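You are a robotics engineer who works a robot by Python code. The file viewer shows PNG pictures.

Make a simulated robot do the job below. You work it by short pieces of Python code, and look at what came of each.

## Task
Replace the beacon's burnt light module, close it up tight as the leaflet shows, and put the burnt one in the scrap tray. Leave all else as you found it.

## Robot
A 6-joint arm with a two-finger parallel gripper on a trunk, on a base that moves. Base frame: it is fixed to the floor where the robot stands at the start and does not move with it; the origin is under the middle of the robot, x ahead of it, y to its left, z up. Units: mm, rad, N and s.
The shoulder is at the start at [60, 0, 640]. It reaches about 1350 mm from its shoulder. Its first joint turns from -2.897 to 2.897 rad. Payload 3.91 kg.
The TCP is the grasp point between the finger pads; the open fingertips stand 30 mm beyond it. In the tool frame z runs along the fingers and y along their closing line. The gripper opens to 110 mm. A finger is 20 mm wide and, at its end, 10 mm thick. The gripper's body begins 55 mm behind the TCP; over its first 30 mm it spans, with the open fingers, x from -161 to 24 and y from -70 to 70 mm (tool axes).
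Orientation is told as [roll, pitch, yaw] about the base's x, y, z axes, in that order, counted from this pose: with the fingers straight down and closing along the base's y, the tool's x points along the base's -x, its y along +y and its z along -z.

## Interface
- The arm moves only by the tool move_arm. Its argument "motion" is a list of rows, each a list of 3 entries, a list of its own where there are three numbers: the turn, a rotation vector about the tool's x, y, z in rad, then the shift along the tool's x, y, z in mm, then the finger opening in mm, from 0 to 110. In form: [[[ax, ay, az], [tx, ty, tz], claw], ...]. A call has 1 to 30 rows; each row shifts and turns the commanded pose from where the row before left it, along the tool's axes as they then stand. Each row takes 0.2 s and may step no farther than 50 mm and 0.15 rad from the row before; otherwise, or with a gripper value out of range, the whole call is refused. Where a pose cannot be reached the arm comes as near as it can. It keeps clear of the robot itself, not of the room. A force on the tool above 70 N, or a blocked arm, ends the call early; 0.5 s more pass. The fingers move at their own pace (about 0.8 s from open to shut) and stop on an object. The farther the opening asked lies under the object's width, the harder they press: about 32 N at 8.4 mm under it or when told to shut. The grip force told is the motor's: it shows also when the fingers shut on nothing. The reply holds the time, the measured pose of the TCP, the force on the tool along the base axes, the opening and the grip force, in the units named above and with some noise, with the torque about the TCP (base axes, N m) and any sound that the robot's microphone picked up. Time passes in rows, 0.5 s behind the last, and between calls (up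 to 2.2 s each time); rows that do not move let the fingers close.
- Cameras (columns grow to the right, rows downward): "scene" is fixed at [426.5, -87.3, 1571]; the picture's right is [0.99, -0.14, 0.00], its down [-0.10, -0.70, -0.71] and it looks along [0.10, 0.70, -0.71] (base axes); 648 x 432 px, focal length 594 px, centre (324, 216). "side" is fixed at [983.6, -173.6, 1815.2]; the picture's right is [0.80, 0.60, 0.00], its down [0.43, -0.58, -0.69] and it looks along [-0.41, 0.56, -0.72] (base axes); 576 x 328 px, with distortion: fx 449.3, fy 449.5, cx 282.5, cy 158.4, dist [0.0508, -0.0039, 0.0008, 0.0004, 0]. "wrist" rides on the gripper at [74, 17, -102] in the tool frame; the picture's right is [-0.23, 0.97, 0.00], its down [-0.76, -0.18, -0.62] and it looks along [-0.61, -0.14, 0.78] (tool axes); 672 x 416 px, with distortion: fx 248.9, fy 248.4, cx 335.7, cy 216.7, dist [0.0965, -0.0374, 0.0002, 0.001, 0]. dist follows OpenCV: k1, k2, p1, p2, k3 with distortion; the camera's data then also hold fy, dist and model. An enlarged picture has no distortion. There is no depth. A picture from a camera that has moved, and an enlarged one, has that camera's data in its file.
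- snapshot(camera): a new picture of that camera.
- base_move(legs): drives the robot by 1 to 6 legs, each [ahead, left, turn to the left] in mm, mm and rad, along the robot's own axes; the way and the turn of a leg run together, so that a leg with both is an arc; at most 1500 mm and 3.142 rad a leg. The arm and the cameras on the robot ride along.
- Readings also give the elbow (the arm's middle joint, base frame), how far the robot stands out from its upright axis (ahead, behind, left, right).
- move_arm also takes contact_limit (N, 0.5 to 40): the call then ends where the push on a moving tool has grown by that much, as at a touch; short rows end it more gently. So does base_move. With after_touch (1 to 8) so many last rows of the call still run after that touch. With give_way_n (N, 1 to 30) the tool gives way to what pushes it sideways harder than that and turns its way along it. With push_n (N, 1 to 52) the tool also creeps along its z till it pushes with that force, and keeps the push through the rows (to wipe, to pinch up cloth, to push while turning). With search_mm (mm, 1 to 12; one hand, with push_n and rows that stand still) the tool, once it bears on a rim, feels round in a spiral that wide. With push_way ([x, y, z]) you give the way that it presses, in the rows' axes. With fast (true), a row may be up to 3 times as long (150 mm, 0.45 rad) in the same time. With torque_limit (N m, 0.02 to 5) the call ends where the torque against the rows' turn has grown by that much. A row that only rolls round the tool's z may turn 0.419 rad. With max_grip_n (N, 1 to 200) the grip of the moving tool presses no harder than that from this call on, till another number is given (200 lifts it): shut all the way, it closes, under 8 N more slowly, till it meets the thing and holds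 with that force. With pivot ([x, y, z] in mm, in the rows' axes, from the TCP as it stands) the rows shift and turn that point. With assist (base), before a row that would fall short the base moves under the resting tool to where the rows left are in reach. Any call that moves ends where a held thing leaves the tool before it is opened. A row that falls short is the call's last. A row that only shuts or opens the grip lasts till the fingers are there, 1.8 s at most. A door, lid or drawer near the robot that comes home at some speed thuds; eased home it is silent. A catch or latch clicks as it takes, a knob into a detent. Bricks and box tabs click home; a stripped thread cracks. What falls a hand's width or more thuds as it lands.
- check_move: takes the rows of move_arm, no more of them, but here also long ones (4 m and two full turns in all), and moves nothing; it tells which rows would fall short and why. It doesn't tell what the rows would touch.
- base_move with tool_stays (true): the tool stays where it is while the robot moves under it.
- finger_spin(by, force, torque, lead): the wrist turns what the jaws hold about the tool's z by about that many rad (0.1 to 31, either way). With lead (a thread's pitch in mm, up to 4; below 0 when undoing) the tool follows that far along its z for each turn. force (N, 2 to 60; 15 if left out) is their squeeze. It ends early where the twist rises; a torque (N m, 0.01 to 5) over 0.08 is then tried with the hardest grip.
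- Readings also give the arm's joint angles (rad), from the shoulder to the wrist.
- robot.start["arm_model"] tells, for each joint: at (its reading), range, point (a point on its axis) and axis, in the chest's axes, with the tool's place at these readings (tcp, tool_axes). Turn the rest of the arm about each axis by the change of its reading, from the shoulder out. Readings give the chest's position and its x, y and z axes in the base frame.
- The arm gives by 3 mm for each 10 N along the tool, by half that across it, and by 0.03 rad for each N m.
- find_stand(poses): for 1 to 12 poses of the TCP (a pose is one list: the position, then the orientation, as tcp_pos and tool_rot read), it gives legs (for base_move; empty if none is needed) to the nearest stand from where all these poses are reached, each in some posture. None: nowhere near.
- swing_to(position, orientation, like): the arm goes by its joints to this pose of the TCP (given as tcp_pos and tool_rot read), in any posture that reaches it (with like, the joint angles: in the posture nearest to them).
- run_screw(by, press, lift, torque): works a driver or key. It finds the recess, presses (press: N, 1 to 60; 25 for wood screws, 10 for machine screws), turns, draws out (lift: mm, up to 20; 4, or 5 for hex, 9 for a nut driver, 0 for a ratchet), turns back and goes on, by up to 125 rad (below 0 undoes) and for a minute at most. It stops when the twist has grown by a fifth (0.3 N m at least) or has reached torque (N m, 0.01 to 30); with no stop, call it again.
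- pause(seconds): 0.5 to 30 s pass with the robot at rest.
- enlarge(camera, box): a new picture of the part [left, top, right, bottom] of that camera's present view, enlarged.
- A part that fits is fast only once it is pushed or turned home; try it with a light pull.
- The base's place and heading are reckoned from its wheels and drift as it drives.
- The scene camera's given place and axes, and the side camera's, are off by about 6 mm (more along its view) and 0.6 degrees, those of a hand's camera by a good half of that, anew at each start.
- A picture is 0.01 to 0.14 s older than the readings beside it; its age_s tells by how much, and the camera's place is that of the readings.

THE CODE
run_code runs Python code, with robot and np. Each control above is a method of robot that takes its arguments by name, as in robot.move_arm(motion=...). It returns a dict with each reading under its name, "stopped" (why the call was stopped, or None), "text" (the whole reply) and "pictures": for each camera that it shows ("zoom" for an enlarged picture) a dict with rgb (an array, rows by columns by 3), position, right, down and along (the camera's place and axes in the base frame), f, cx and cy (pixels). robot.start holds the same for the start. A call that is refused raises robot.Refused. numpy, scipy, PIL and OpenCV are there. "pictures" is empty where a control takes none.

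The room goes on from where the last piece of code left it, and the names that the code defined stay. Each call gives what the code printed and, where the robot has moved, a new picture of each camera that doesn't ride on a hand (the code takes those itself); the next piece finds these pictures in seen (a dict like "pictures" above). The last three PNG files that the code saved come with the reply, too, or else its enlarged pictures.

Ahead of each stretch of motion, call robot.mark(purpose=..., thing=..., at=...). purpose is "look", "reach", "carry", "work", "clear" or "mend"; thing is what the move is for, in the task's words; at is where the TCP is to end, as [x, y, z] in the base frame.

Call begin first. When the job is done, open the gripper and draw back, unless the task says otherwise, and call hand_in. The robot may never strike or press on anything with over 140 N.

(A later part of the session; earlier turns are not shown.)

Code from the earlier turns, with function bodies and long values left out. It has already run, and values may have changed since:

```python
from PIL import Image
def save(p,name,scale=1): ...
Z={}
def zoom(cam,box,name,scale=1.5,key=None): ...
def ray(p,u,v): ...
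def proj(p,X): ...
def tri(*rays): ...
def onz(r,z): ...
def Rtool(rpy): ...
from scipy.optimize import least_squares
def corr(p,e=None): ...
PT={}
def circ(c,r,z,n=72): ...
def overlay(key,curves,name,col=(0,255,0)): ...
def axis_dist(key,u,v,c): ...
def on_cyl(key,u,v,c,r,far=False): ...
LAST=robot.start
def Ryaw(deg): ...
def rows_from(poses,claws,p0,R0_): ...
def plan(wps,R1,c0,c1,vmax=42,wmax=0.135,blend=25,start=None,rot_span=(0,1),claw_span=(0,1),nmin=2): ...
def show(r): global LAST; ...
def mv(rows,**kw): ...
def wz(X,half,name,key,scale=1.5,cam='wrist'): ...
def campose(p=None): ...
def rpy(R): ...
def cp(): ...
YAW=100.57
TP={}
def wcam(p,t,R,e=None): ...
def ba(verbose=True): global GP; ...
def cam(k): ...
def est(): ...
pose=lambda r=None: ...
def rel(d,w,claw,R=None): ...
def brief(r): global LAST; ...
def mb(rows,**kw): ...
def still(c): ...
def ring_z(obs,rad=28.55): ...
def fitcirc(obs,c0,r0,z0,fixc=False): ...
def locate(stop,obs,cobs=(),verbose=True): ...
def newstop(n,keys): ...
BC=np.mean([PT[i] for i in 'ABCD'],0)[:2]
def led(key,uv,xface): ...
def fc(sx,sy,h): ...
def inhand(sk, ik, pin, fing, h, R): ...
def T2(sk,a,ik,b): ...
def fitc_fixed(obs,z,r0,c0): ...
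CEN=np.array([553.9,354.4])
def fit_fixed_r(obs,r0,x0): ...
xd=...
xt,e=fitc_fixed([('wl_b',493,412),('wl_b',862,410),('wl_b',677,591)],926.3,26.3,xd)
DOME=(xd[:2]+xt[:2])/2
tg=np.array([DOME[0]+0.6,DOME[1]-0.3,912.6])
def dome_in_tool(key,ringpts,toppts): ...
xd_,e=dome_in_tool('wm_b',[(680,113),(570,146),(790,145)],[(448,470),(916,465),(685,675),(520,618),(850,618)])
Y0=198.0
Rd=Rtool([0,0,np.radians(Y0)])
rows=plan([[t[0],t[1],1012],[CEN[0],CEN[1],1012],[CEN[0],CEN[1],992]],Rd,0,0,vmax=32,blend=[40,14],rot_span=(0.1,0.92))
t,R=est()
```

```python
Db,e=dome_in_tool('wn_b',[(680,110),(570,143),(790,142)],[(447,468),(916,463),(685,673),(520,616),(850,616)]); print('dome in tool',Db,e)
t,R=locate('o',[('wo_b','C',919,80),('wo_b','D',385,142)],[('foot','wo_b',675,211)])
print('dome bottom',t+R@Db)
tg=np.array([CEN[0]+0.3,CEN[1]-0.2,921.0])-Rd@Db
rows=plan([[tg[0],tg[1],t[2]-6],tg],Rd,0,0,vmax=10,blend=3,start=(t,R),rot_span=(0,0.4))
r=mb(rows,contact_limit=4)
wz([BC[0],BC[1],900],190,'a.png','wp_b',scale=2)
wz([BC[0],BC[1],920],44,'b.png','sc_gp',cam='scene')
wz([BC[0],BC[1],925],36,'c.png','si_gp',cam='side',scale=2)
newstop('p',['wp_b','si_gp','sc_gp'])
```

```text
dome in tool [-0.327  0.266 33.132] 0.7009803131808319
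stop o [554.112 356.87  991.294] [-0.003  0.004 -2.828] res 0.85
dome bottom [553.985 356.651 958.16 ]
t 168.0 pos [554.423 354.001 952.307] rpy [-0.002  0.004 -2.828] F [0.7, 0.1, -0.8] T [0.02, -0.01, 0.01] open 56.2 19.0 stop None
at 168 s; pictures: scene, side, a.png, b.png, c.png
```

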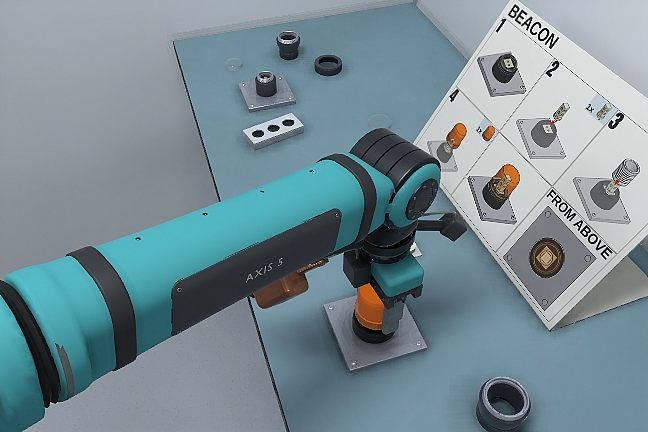

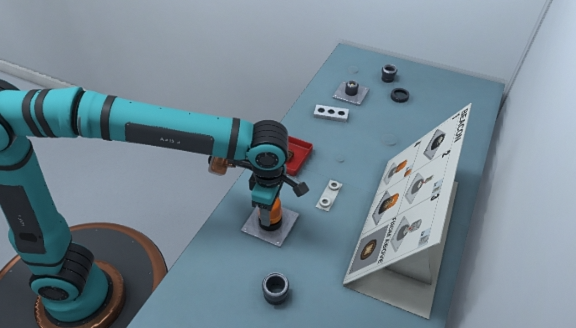

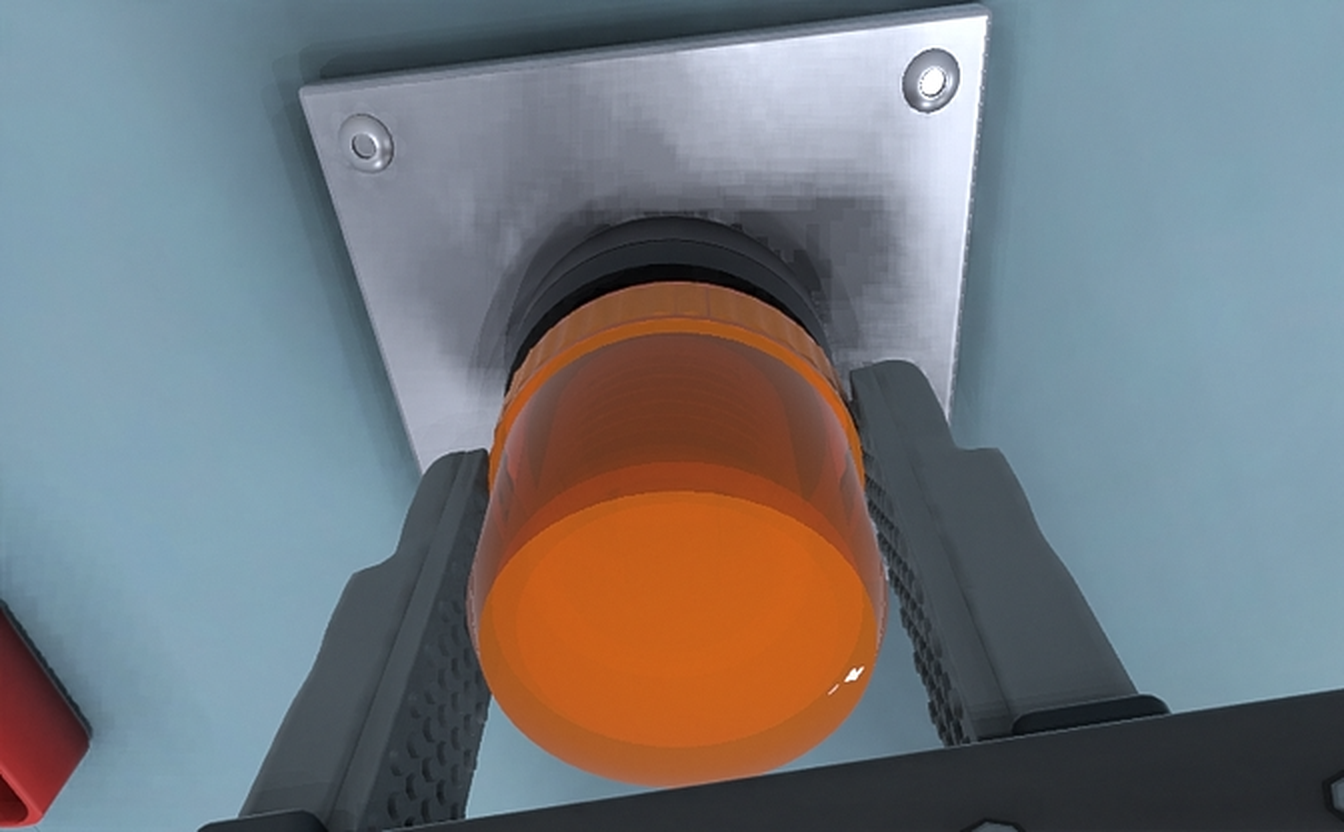

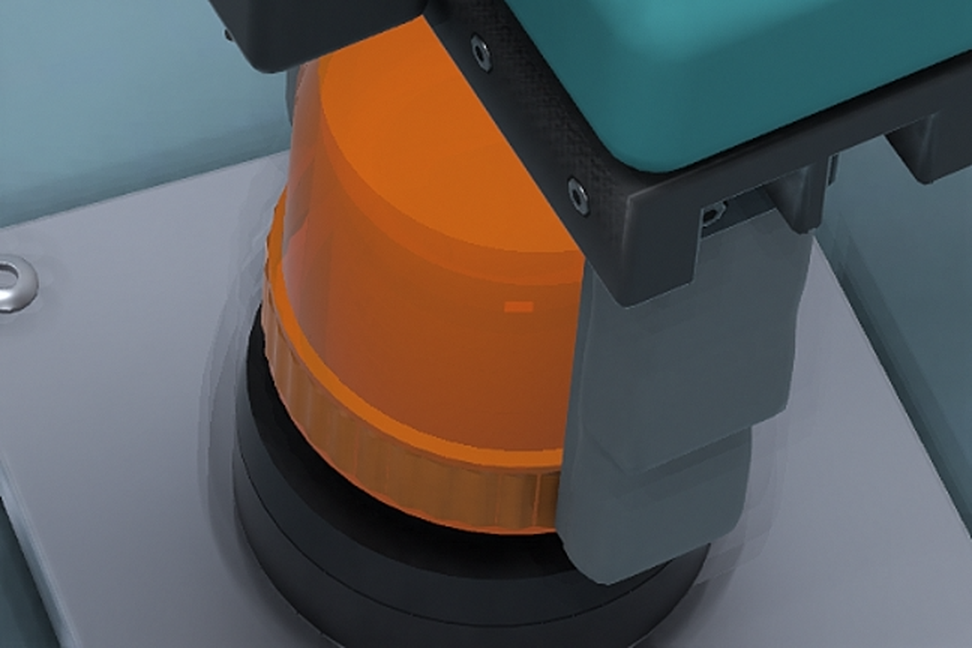

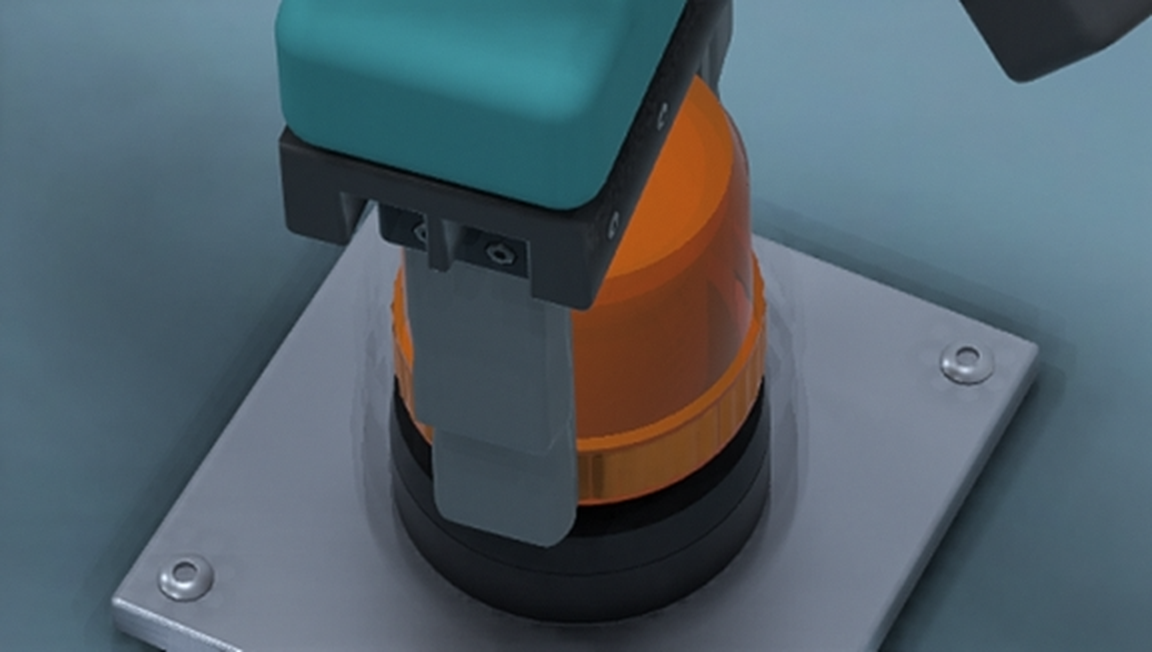

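```python
t,R=locate('p',[('wp_b','C',932,81),('wp_b','D',363,146)],[('foot','wp_b',672,215)])
b1=t+R@Db; print('dome bottom',b1)
b2,e=fit_fixed_r([('sc_gp',510,535),('sc_gp',400,509),('sc_gp',310,440),('si_gp',590,504),('si_gp',690,476),('si_gp',420,432),('wp_b',678,281),('wp_b',580,306),('wp_b',780,312)],28.55,b1); print(b2,e)
b=(b1+b2)/2
d=np.array([CEN[0]-b[0],CEN[1]-b[1],-1.5]); print(d)
if np.linalg.norm(d[:2])<1.5:
    r=mb([rel(d,[0.001,-0.003,0],0,R)]+[rel([0,0,-1.1],[0,0,0],0,R)]*8,contact_limit=4)
    wz([BC[0],BC[1],900],190,'a.png','wq_b',scale=2)
    wz([BC[0],BC[1],920],44,'b.png','sc_gq',cam='scene')
    wz([BC[0],BC[1],925],36,'c.png','si_gq',cam='side',scale=2)
    newstop('q',['wq_b','si_gq','sc_gq'])
```

```text
stop p [554.996 353.313 952.496] [-0.002  0.004 -2.828] res 1.74
dome bottom [554.883 353.063 919.363]
[555.295 353.293 919.262] 0.3237810431270951
[-1.189  1.222 -1.5  ]
at 168 s; pictures: none, as the robot has not moved
```

```python
d=np.array([-1.1,1.1,-1.0])
r=mb([rel(d,[0.001,-0.003,0],0,R)]+[rel([0,0,-1.1],[0,0,0],0,R)]*8,contact_limit=4)
wz([BC[0],BC[1],900],190,'a.png','wq_b',scale=2)
wz([BC[0],BC[1],920],44,'b.png','sc_gq',cam='scene')
wz([BC[0],BC[1],925],36,'c.png','si_gq',cam='side',scale=2)
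newstop('q',['wq_b','si_gq','sc_gq'])
```

```text
t 170.0 pos [553.937 353.622 950.376] rpy [-0.005  0.005 -2.827] F [-0.7, 0.3, 0.2] T [-0.02, -0.02, 0.03] open 56.2 19.2 stop stopped in row 7: the force on the tool changed by as much as was asked; the commanded pose now lies on the row's line, as far along as the tool got
    ["stopped in row 7: the force on the tool changed by as much as was asked; the commanded pose now lies on the row's line, as far along as the tool got"]
at 170 s; pictures: scene, side, a.png, b.png, c.png
```

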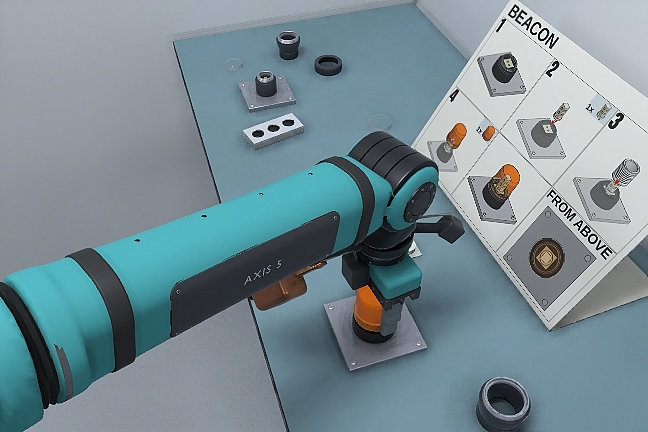

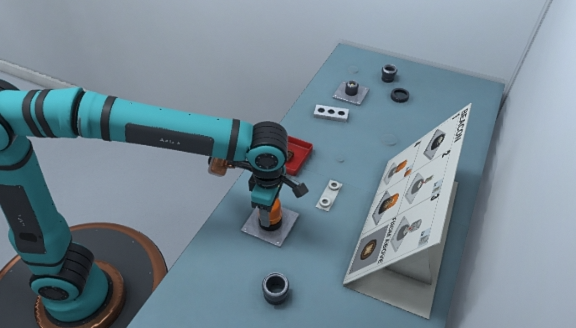

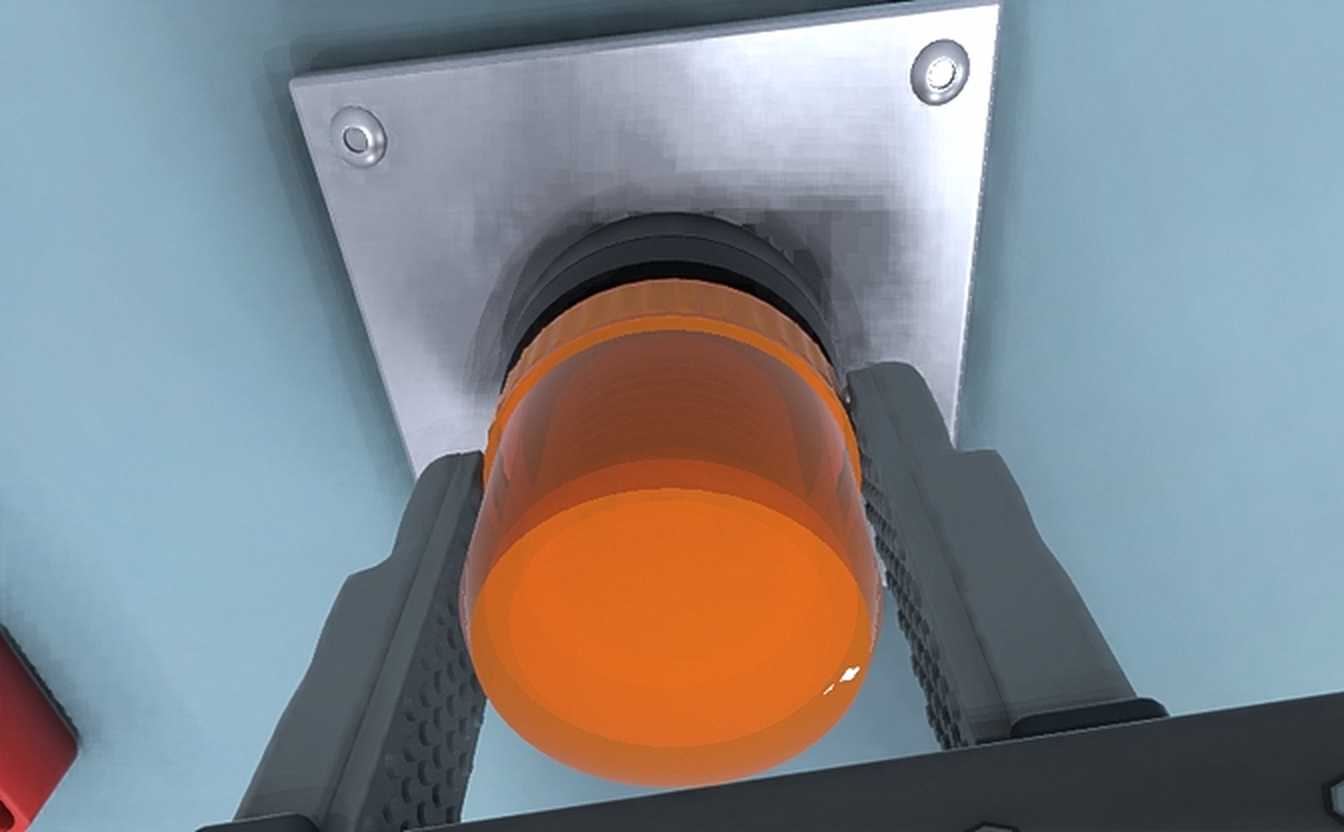

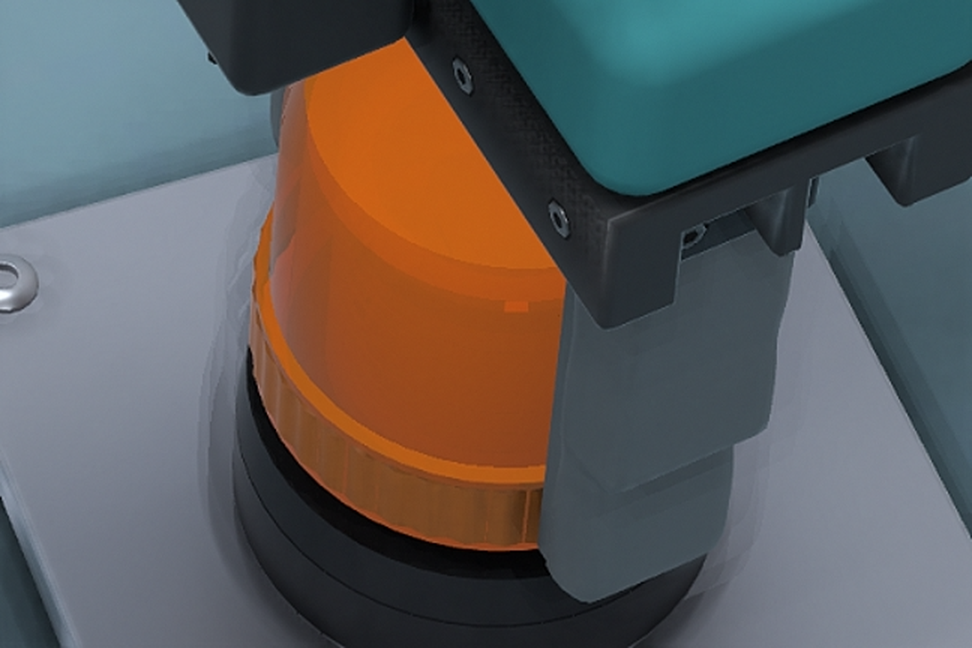

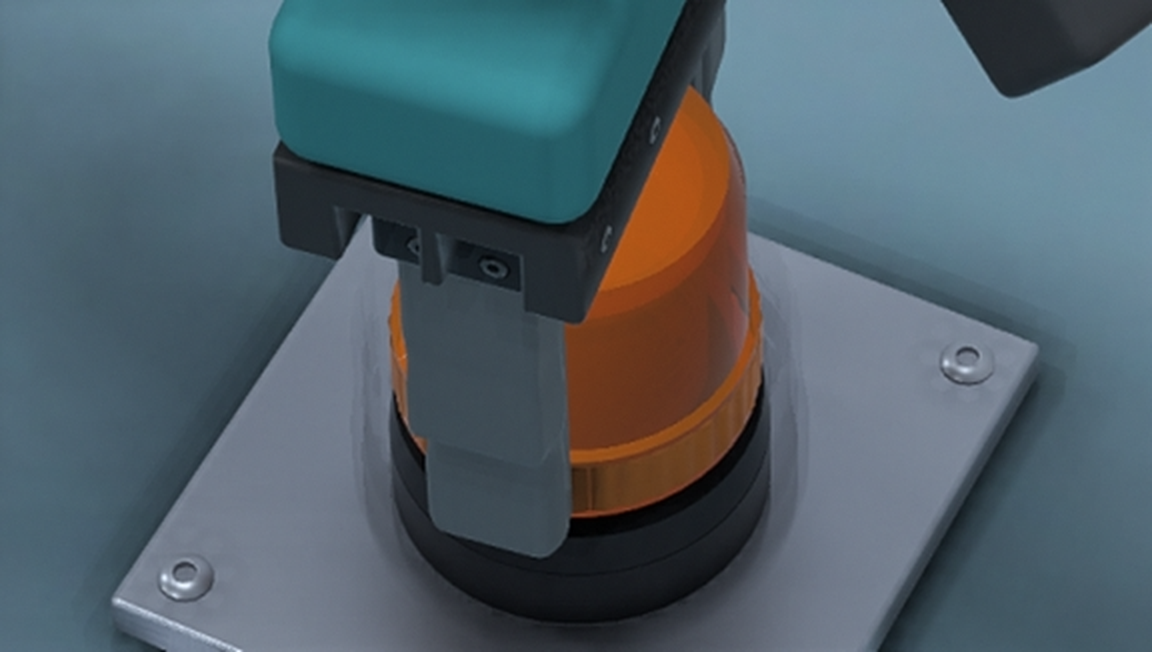

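```python
t,R=locate('q',[('wq_b','C',941,74),('wq_b','D',355,139)],[('foot','wq_b',672,211)])
b1=t+R@Db; print('dome bottom',b1)
b2,e=fit_fixed_r([('sc_gq',500,551),('sc_gq',400,530),('sc_gq',310,466),('si_gq',590,517),('si_gq',690,486),('si_gq',415,442),('wq_b',675,278),('wq_b',580,302),('wq_b',780,310)],28.55,b1); print(b2,e)
# neck as seen bare
print('neck top outer',fitcirc([('sc_g8',490,632),('sc_g8',197,400),('sc_g8',781,405),('si_g8',580,530),('si_g8',393,392),('si_g8',765,392)],BC,23.5,915.5))
print('neck top inner',fitcirc([('sc_g8',490,591),('sc_g8',243,385),('sc_g8',738,395),('si_g8',580,504),('si_g8',423,375),('si_g8',736,380)],BC,20.3,915.5))
overlay('sc_gq',[circ(CEN,28.55,916),circ(CEN,28.55,909.3)],'a.png'); overlay('si_gq',[circ(CEN,28.55,916),circ(CEN,28.55,909.3)],'b.png')
overlay('sc_g8',[circ(CEN,23.3,915.5),circ(CEN,20.3,915.5),circ(CEN,28.5,909.3)],'c.png')
```

```text
stop q [553.506 353.548 950.045] [-0.005  0.005 -2.827] res 0.63
dome bottom [553.388 353.404 916.91 ]
[554.427 353.194 915.85 ] 0.6921436098322182
neck top outer (array([553.958, 354.574,  24.07 , 915.167]), np.float64(0.1542177691570359))
neck top inner (array([554.068, 354.443,  20.275, 915.657]), np.float64(0.061724191799925165))
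at 170 s; pictures: a.png, b.png, c.png
```

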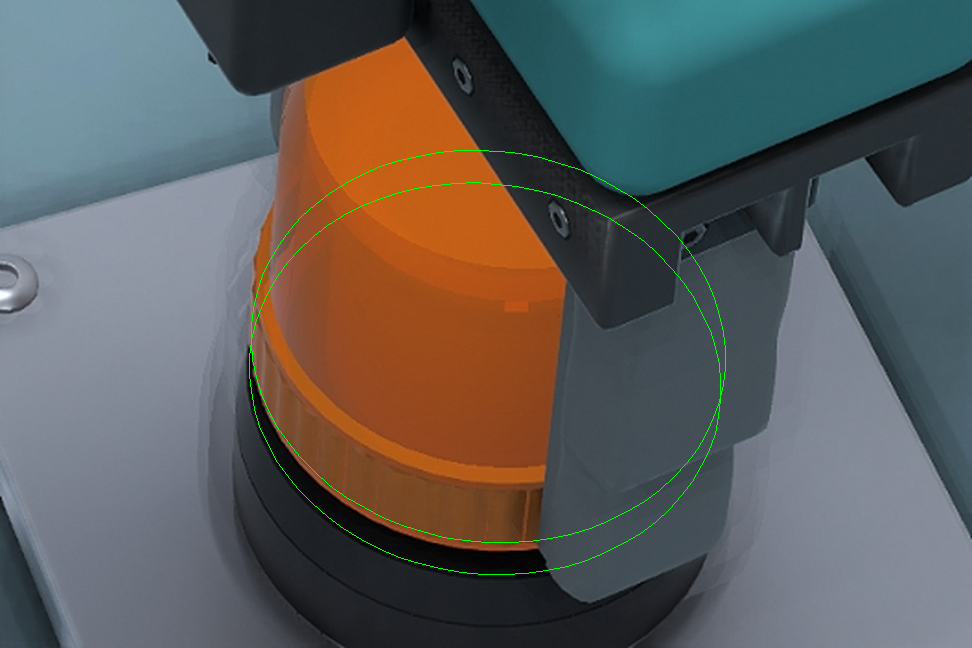

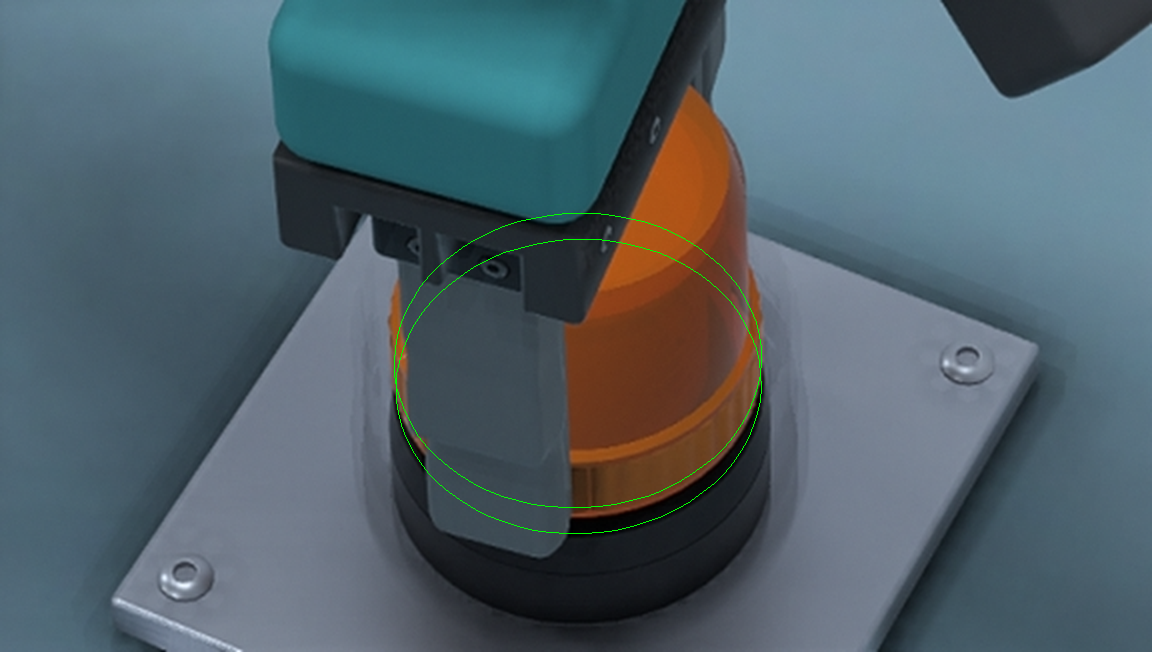

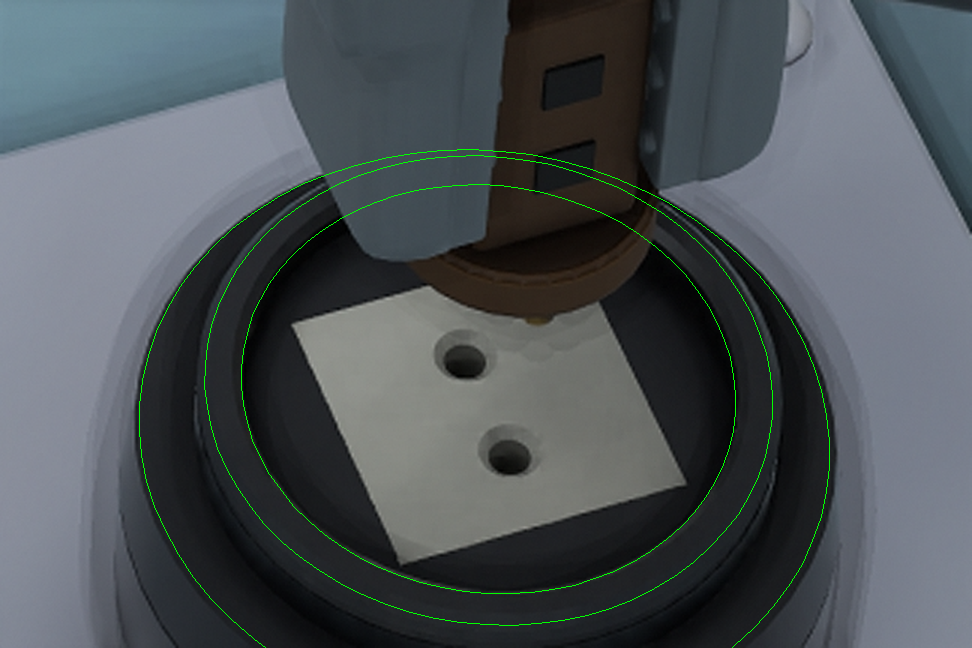

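```python
r=mb([rel([-0.05,1.3,0.2],[0.003,-0.002,0],0,R),rel([0,0,-0.4],[0,0,0],0,R)]+[rel([0,0,-1.0],[0,0,0],0,R)]*7,contact_limit=5)
wz([BC[0],BC[1],900],190,'a.png','wr_b',scale=2)
wz([BC[0],BC[1],920],44,'b.png','sc_gr',cam='scene')
wz([BC[0],BC[1],925],36,'c.png','si_gr',cam='side',scale=2)
newstop('r',['wr_b','si_gr','sc_gr'])
```

```text
t 171.9 pos [553.012 354.651 947.341] rpy [-0.001  0.005 -2.828] F [1.3, -1.2, -0.3] T [-0.02, -0.02, 0.01] open 56.2 18.8 stop stopped in row 7: the force on the tool changed by as much as was asked; the commanded pose now lies on the row's line, as far along as the tool got
    ["stopped in row 7: the force on the tool changed by as much as was asked; the commanded pose now lies on the row's line, as far along as the tool got"]
at 172 s; pictures: scene, side, a.png, b.png, c.png
```

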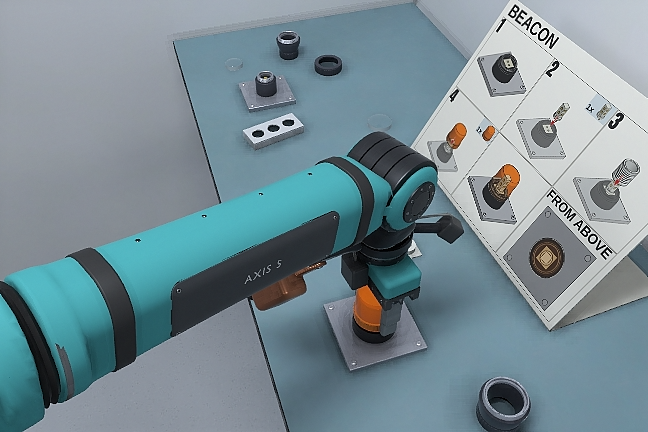

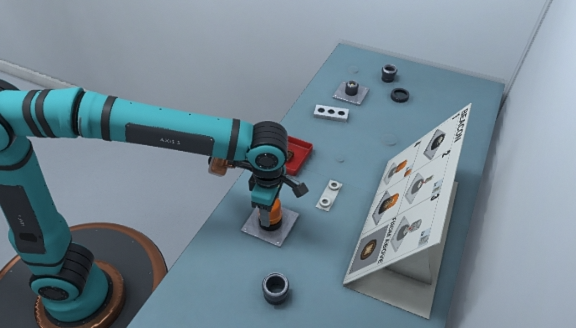

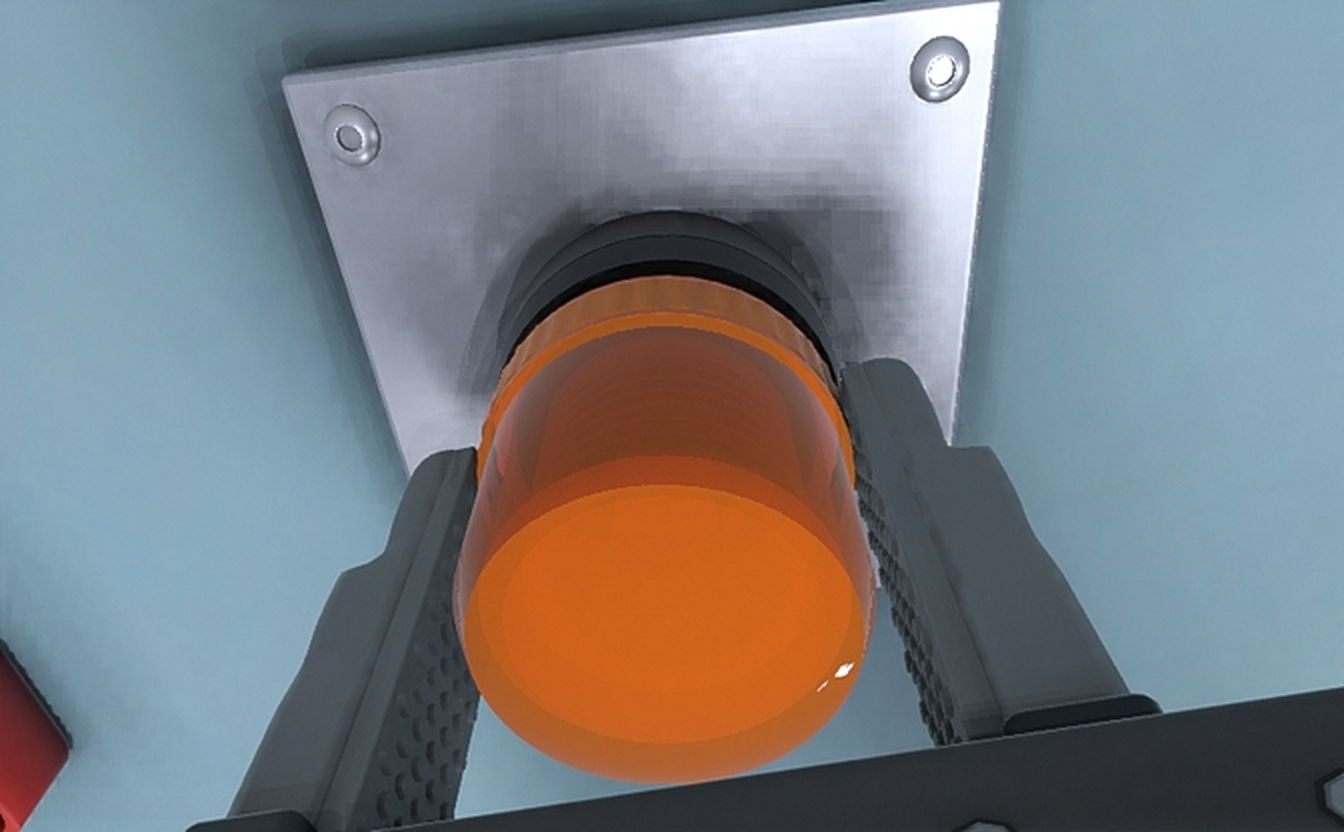

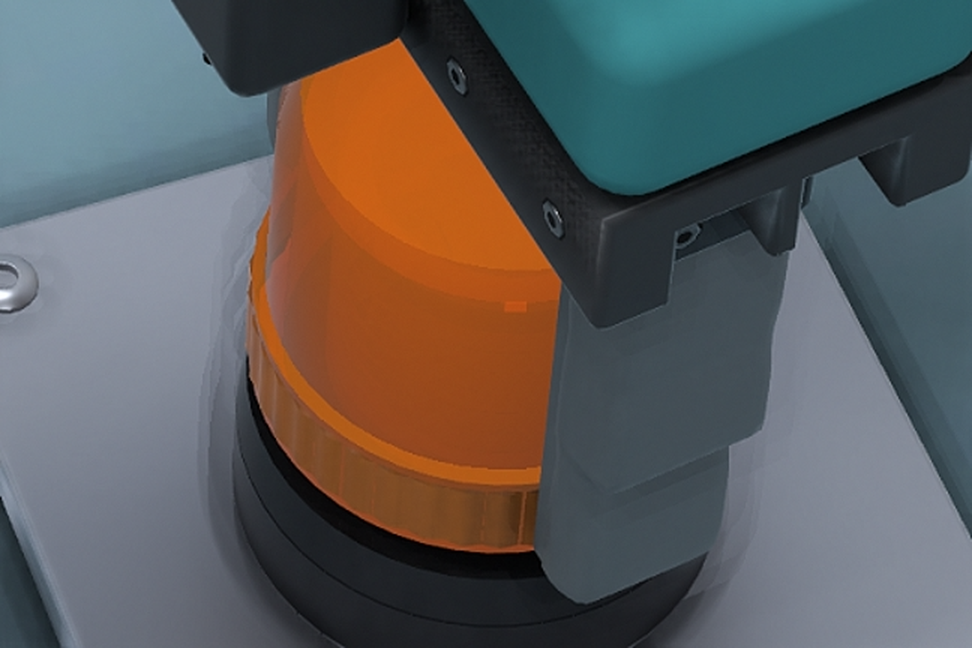

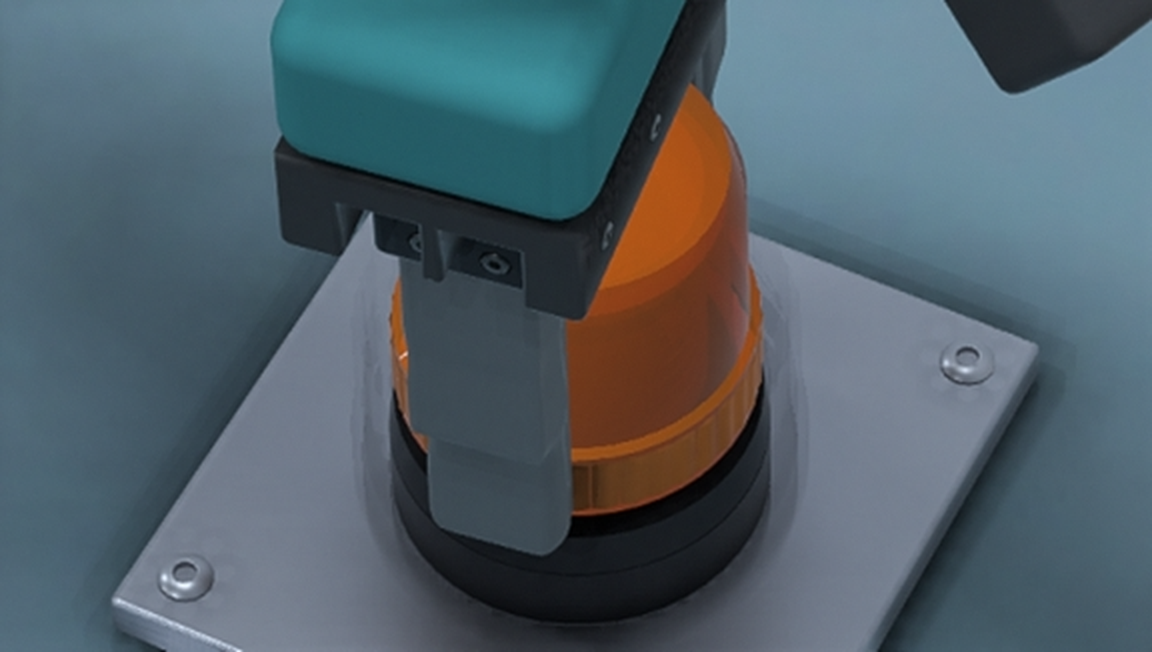

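```python
def rim(sk,ik,wk,pts,x0): return fit_fixed_r(pts,28.55,x0)
t,R=locate('r',[('wr_b','C',941,70),('wr_b','D',348,137)],[('foot','wr_b',670,210)]); print(t+R@Db)
def rolls(total,claw,wmax=0.36):
    for n in range(2,31):
        v=np.minimum(1,np.minimum(np.arange(n)+0.8,n-np.arange(n)-0.2)/2.5); v=v/v.sum()*total
        if np.abs(v).max()<=wmax: break
    return [[[0,0,float(a)],[0,0,0],claw] for a in v]
robot.mark(purpose='work',thing="beacon's dome",at=[553.9,354.4,942.5])
J7=lambda: LAST['joint angles'][6]
TURN=0; j0=J7()
rows=rolls(5.6,0,0.32); print(len(rows),robot.check_move(motion=rows)['text'])
r=mb(rows,push_n=4,torque_limit=0.25)
TURN+=J7()-j0; print('turned',TURN)
wz([BC[0],BC[1],920],44,'b.png','sc_t',cam='scene')
wz([BC[0],BC[1],925],36,'c.png','si_t',cam='side',scale=2)
wz([BC[0],BC[1],900],190,'a.png','w_t',scale=1.5)
```

```text
stop r [553.033 354.352 947.501] [-0.001  0.005 -2.828] res 1.44
[552.946 354.09  914.367]
20 every row is in reach
t 176.9 pos [554.271 354.455 946.645] rpy [ 0.011  0.004 -2.142] F [6.5, -4.2, 3.4] T [-0.1, -0.06, 0.02] open 56.2 18.2 stop None
turned 5.601
at 177 s; pictures: scene, side, b.png, c.png, a.png
```

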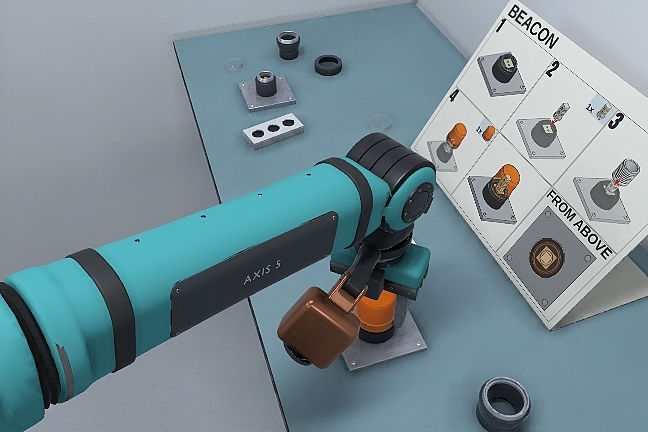

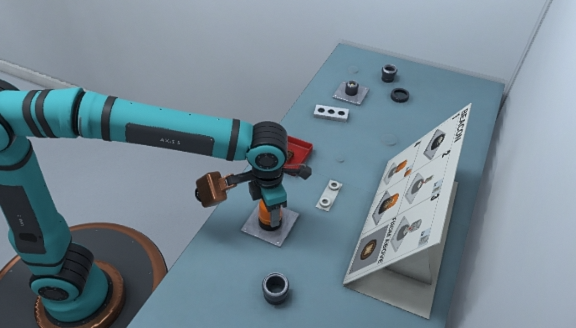

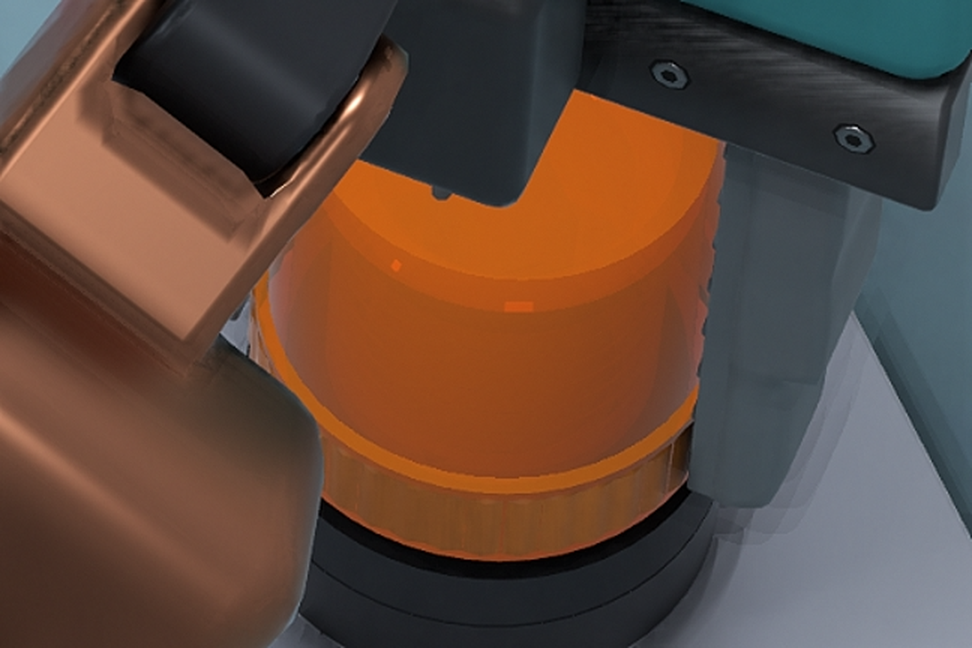

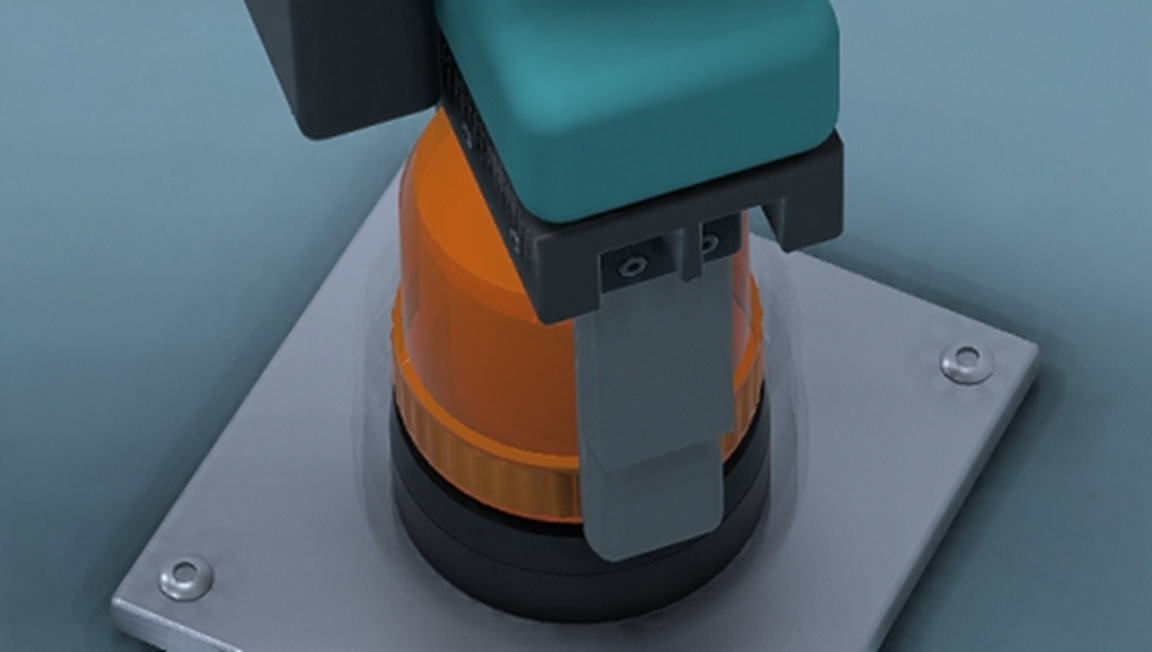

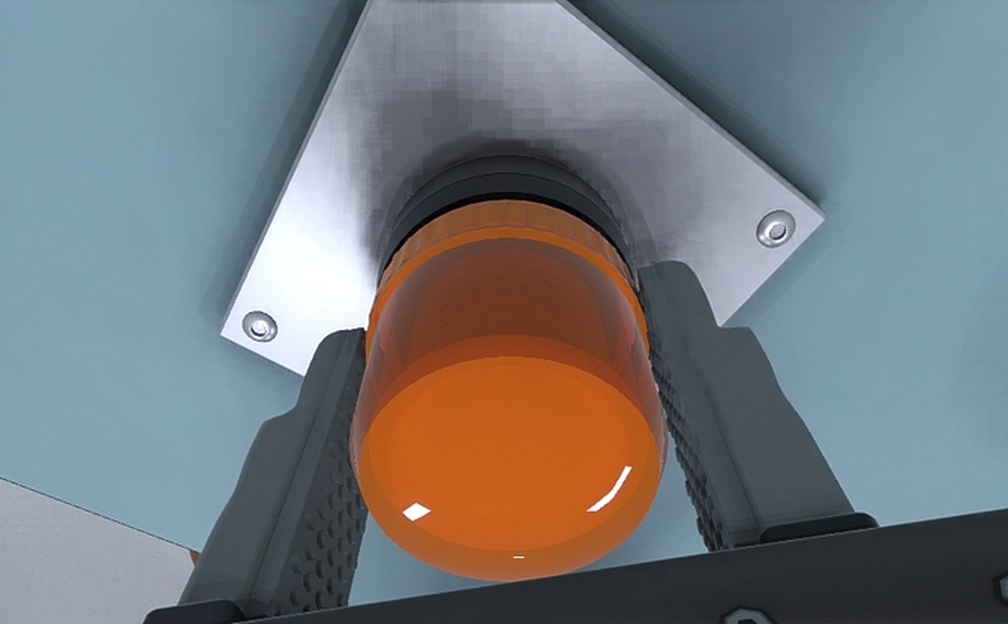

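```python
def rim_z(key='sc_t',u=500,v0=520,v1=600):
    p=Z[key]; im=np.array(Image.fromarray(p['rgb'].astype(np.uint8)).resize((int(p['rgb'].shape[1]*p['scale']),int(p['rgb'].shape[0]*p['scale'])),Image.LANCZOS)).astype(float)
    col=(im[v0:v1,u-6:u+7,0]-im[v0:v1,u-6:u+7,2]).mean(1)
    idx=np.where(col>30)[0]
    if len(idx)==0: return None
    i=idx.max(); v=v0+i+(col[i]-30)/max(col[i]-col[i+1],1e-6)
    return round(float(on_cyl(key,u,v,CEN,28.55)[2]),2),round(float(v),1)
print('rim',rim_z('sc_gr'),rim_z('sc_t'))
def wind_back(total,d):
    R=est()[1]
    first=rel(d,[0,0,0],68,R); first[0]=[0,0,-0.14]
    return mb([still(68),first]+rolls(-(total-0.14),68,0.41)+[still(0)],max_grip_n=20)
r=wind_back(5.6,[0.8,-0.6,0.5])
j0=J7()
r=mb(rolls(5.6,0,0.36),push_n=3,torque_limit=0.25)
TURN+=J7()-j0; print('turned',TURN)
wz([BC[0],BC[1],920],44,'b.png','sc_t',cam='scene'); print(rim_z())
wz([BC[0],BC[1],925],36,'c.png','si_t',cam='side',scale=2)
```

```text
rim (913.78, 553.5) (912.04, 561.8)
t 182.6 pos [553.329 354.557 944.821] rpy [-0.001  0.004 -2.826] F [1.0, -1.8, 1.2] T [0.01, -0.01, 0.02] open 56.1 18.9 stop None
t 187.4 pos [553.485 354.116 943.837] rpy [ 0.002  0.005 -2.144] F [1.5, -0.6, 0.9] T [0.04, -0.03, 0.05] open 56.1 18.1 stop None
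turned 11.203
(910.71, 568.1)
at 187 s; pictures: scene, side, b.png, c.png
```

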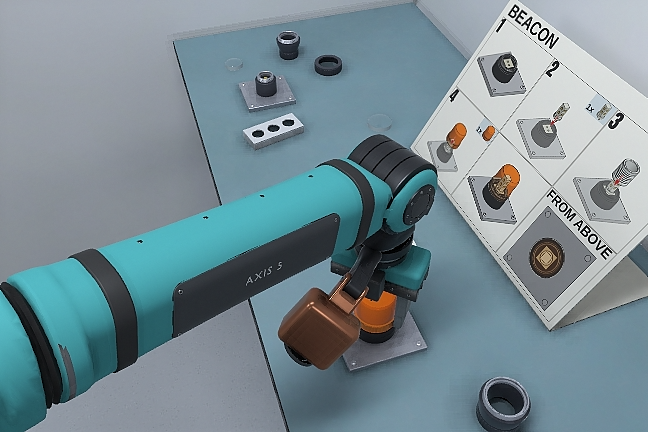

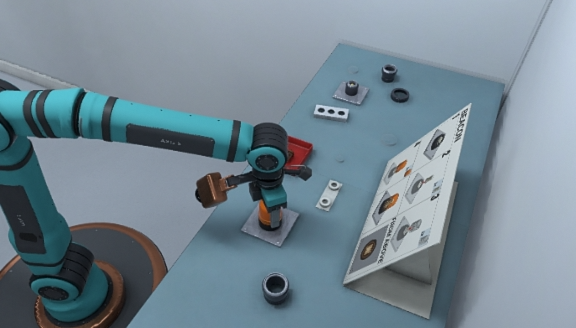

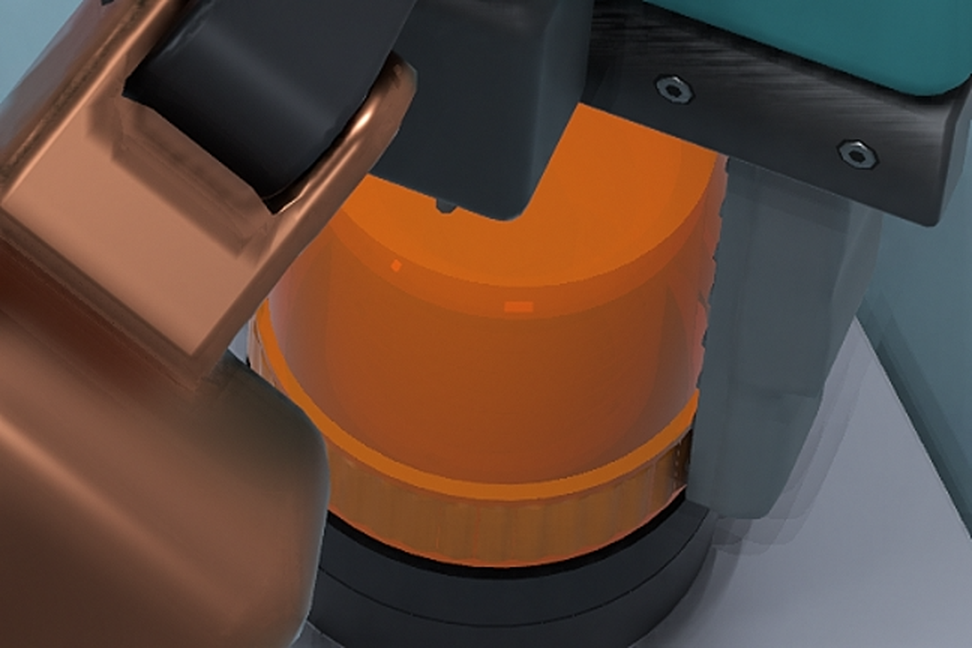

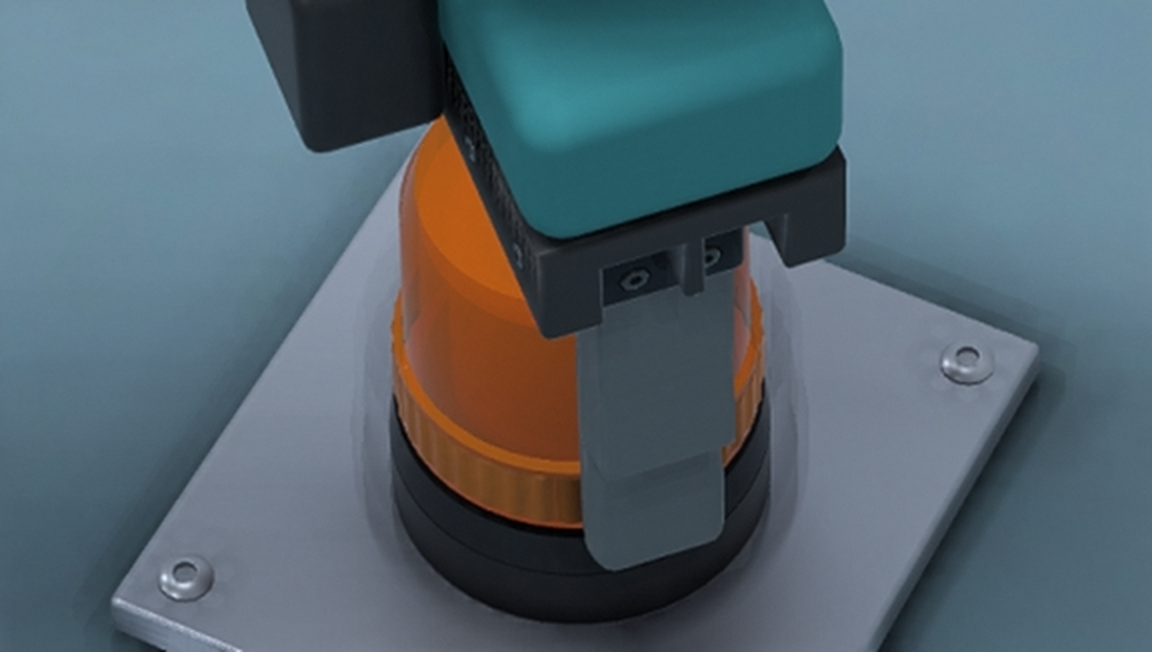

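```python
print('first seat',rim_z('sc_g2',498,500,560),rim_z('sc_b',475,380,430))
r=wind_back(5.6,[0.15,-0.15,0.6])
j0=J7()
r=mb(rolls(5.6,0,0.36),push_n=3,torque_limit=0.2)
TURN+=J7()-j0; print('turned',TURN)
wz([BC[0],BC[1],920],44,'b.png','sc_t',cam='scene'); print(rim_z())
wz([BC[0],BC[1],925],36,'c.png','si_t',cam='side',scale=2)
```

```text
first seat (909.13, 528.9) (909.11, 405.3)
t 192.7 pos [554.395 354.016 942.642] rpy [ 0.002  0.002 -2.822] F [0.6, -1.2, 1.4] T [0.0, -0.02, -0.05] open 55.3 18.9 stop None
t 197.6 pos [553.779 353.907 942.52 ] rpy [ 0.001  0.004 -2.14 ] F [1.6, -0.3, 1.1] T [0.01, -0.02, 0.06] open 55.3 19.0 stop None
turned 16.804
(909.42, 574.2)
at 198 s; pictures: scene, side, b.png, c.png
```

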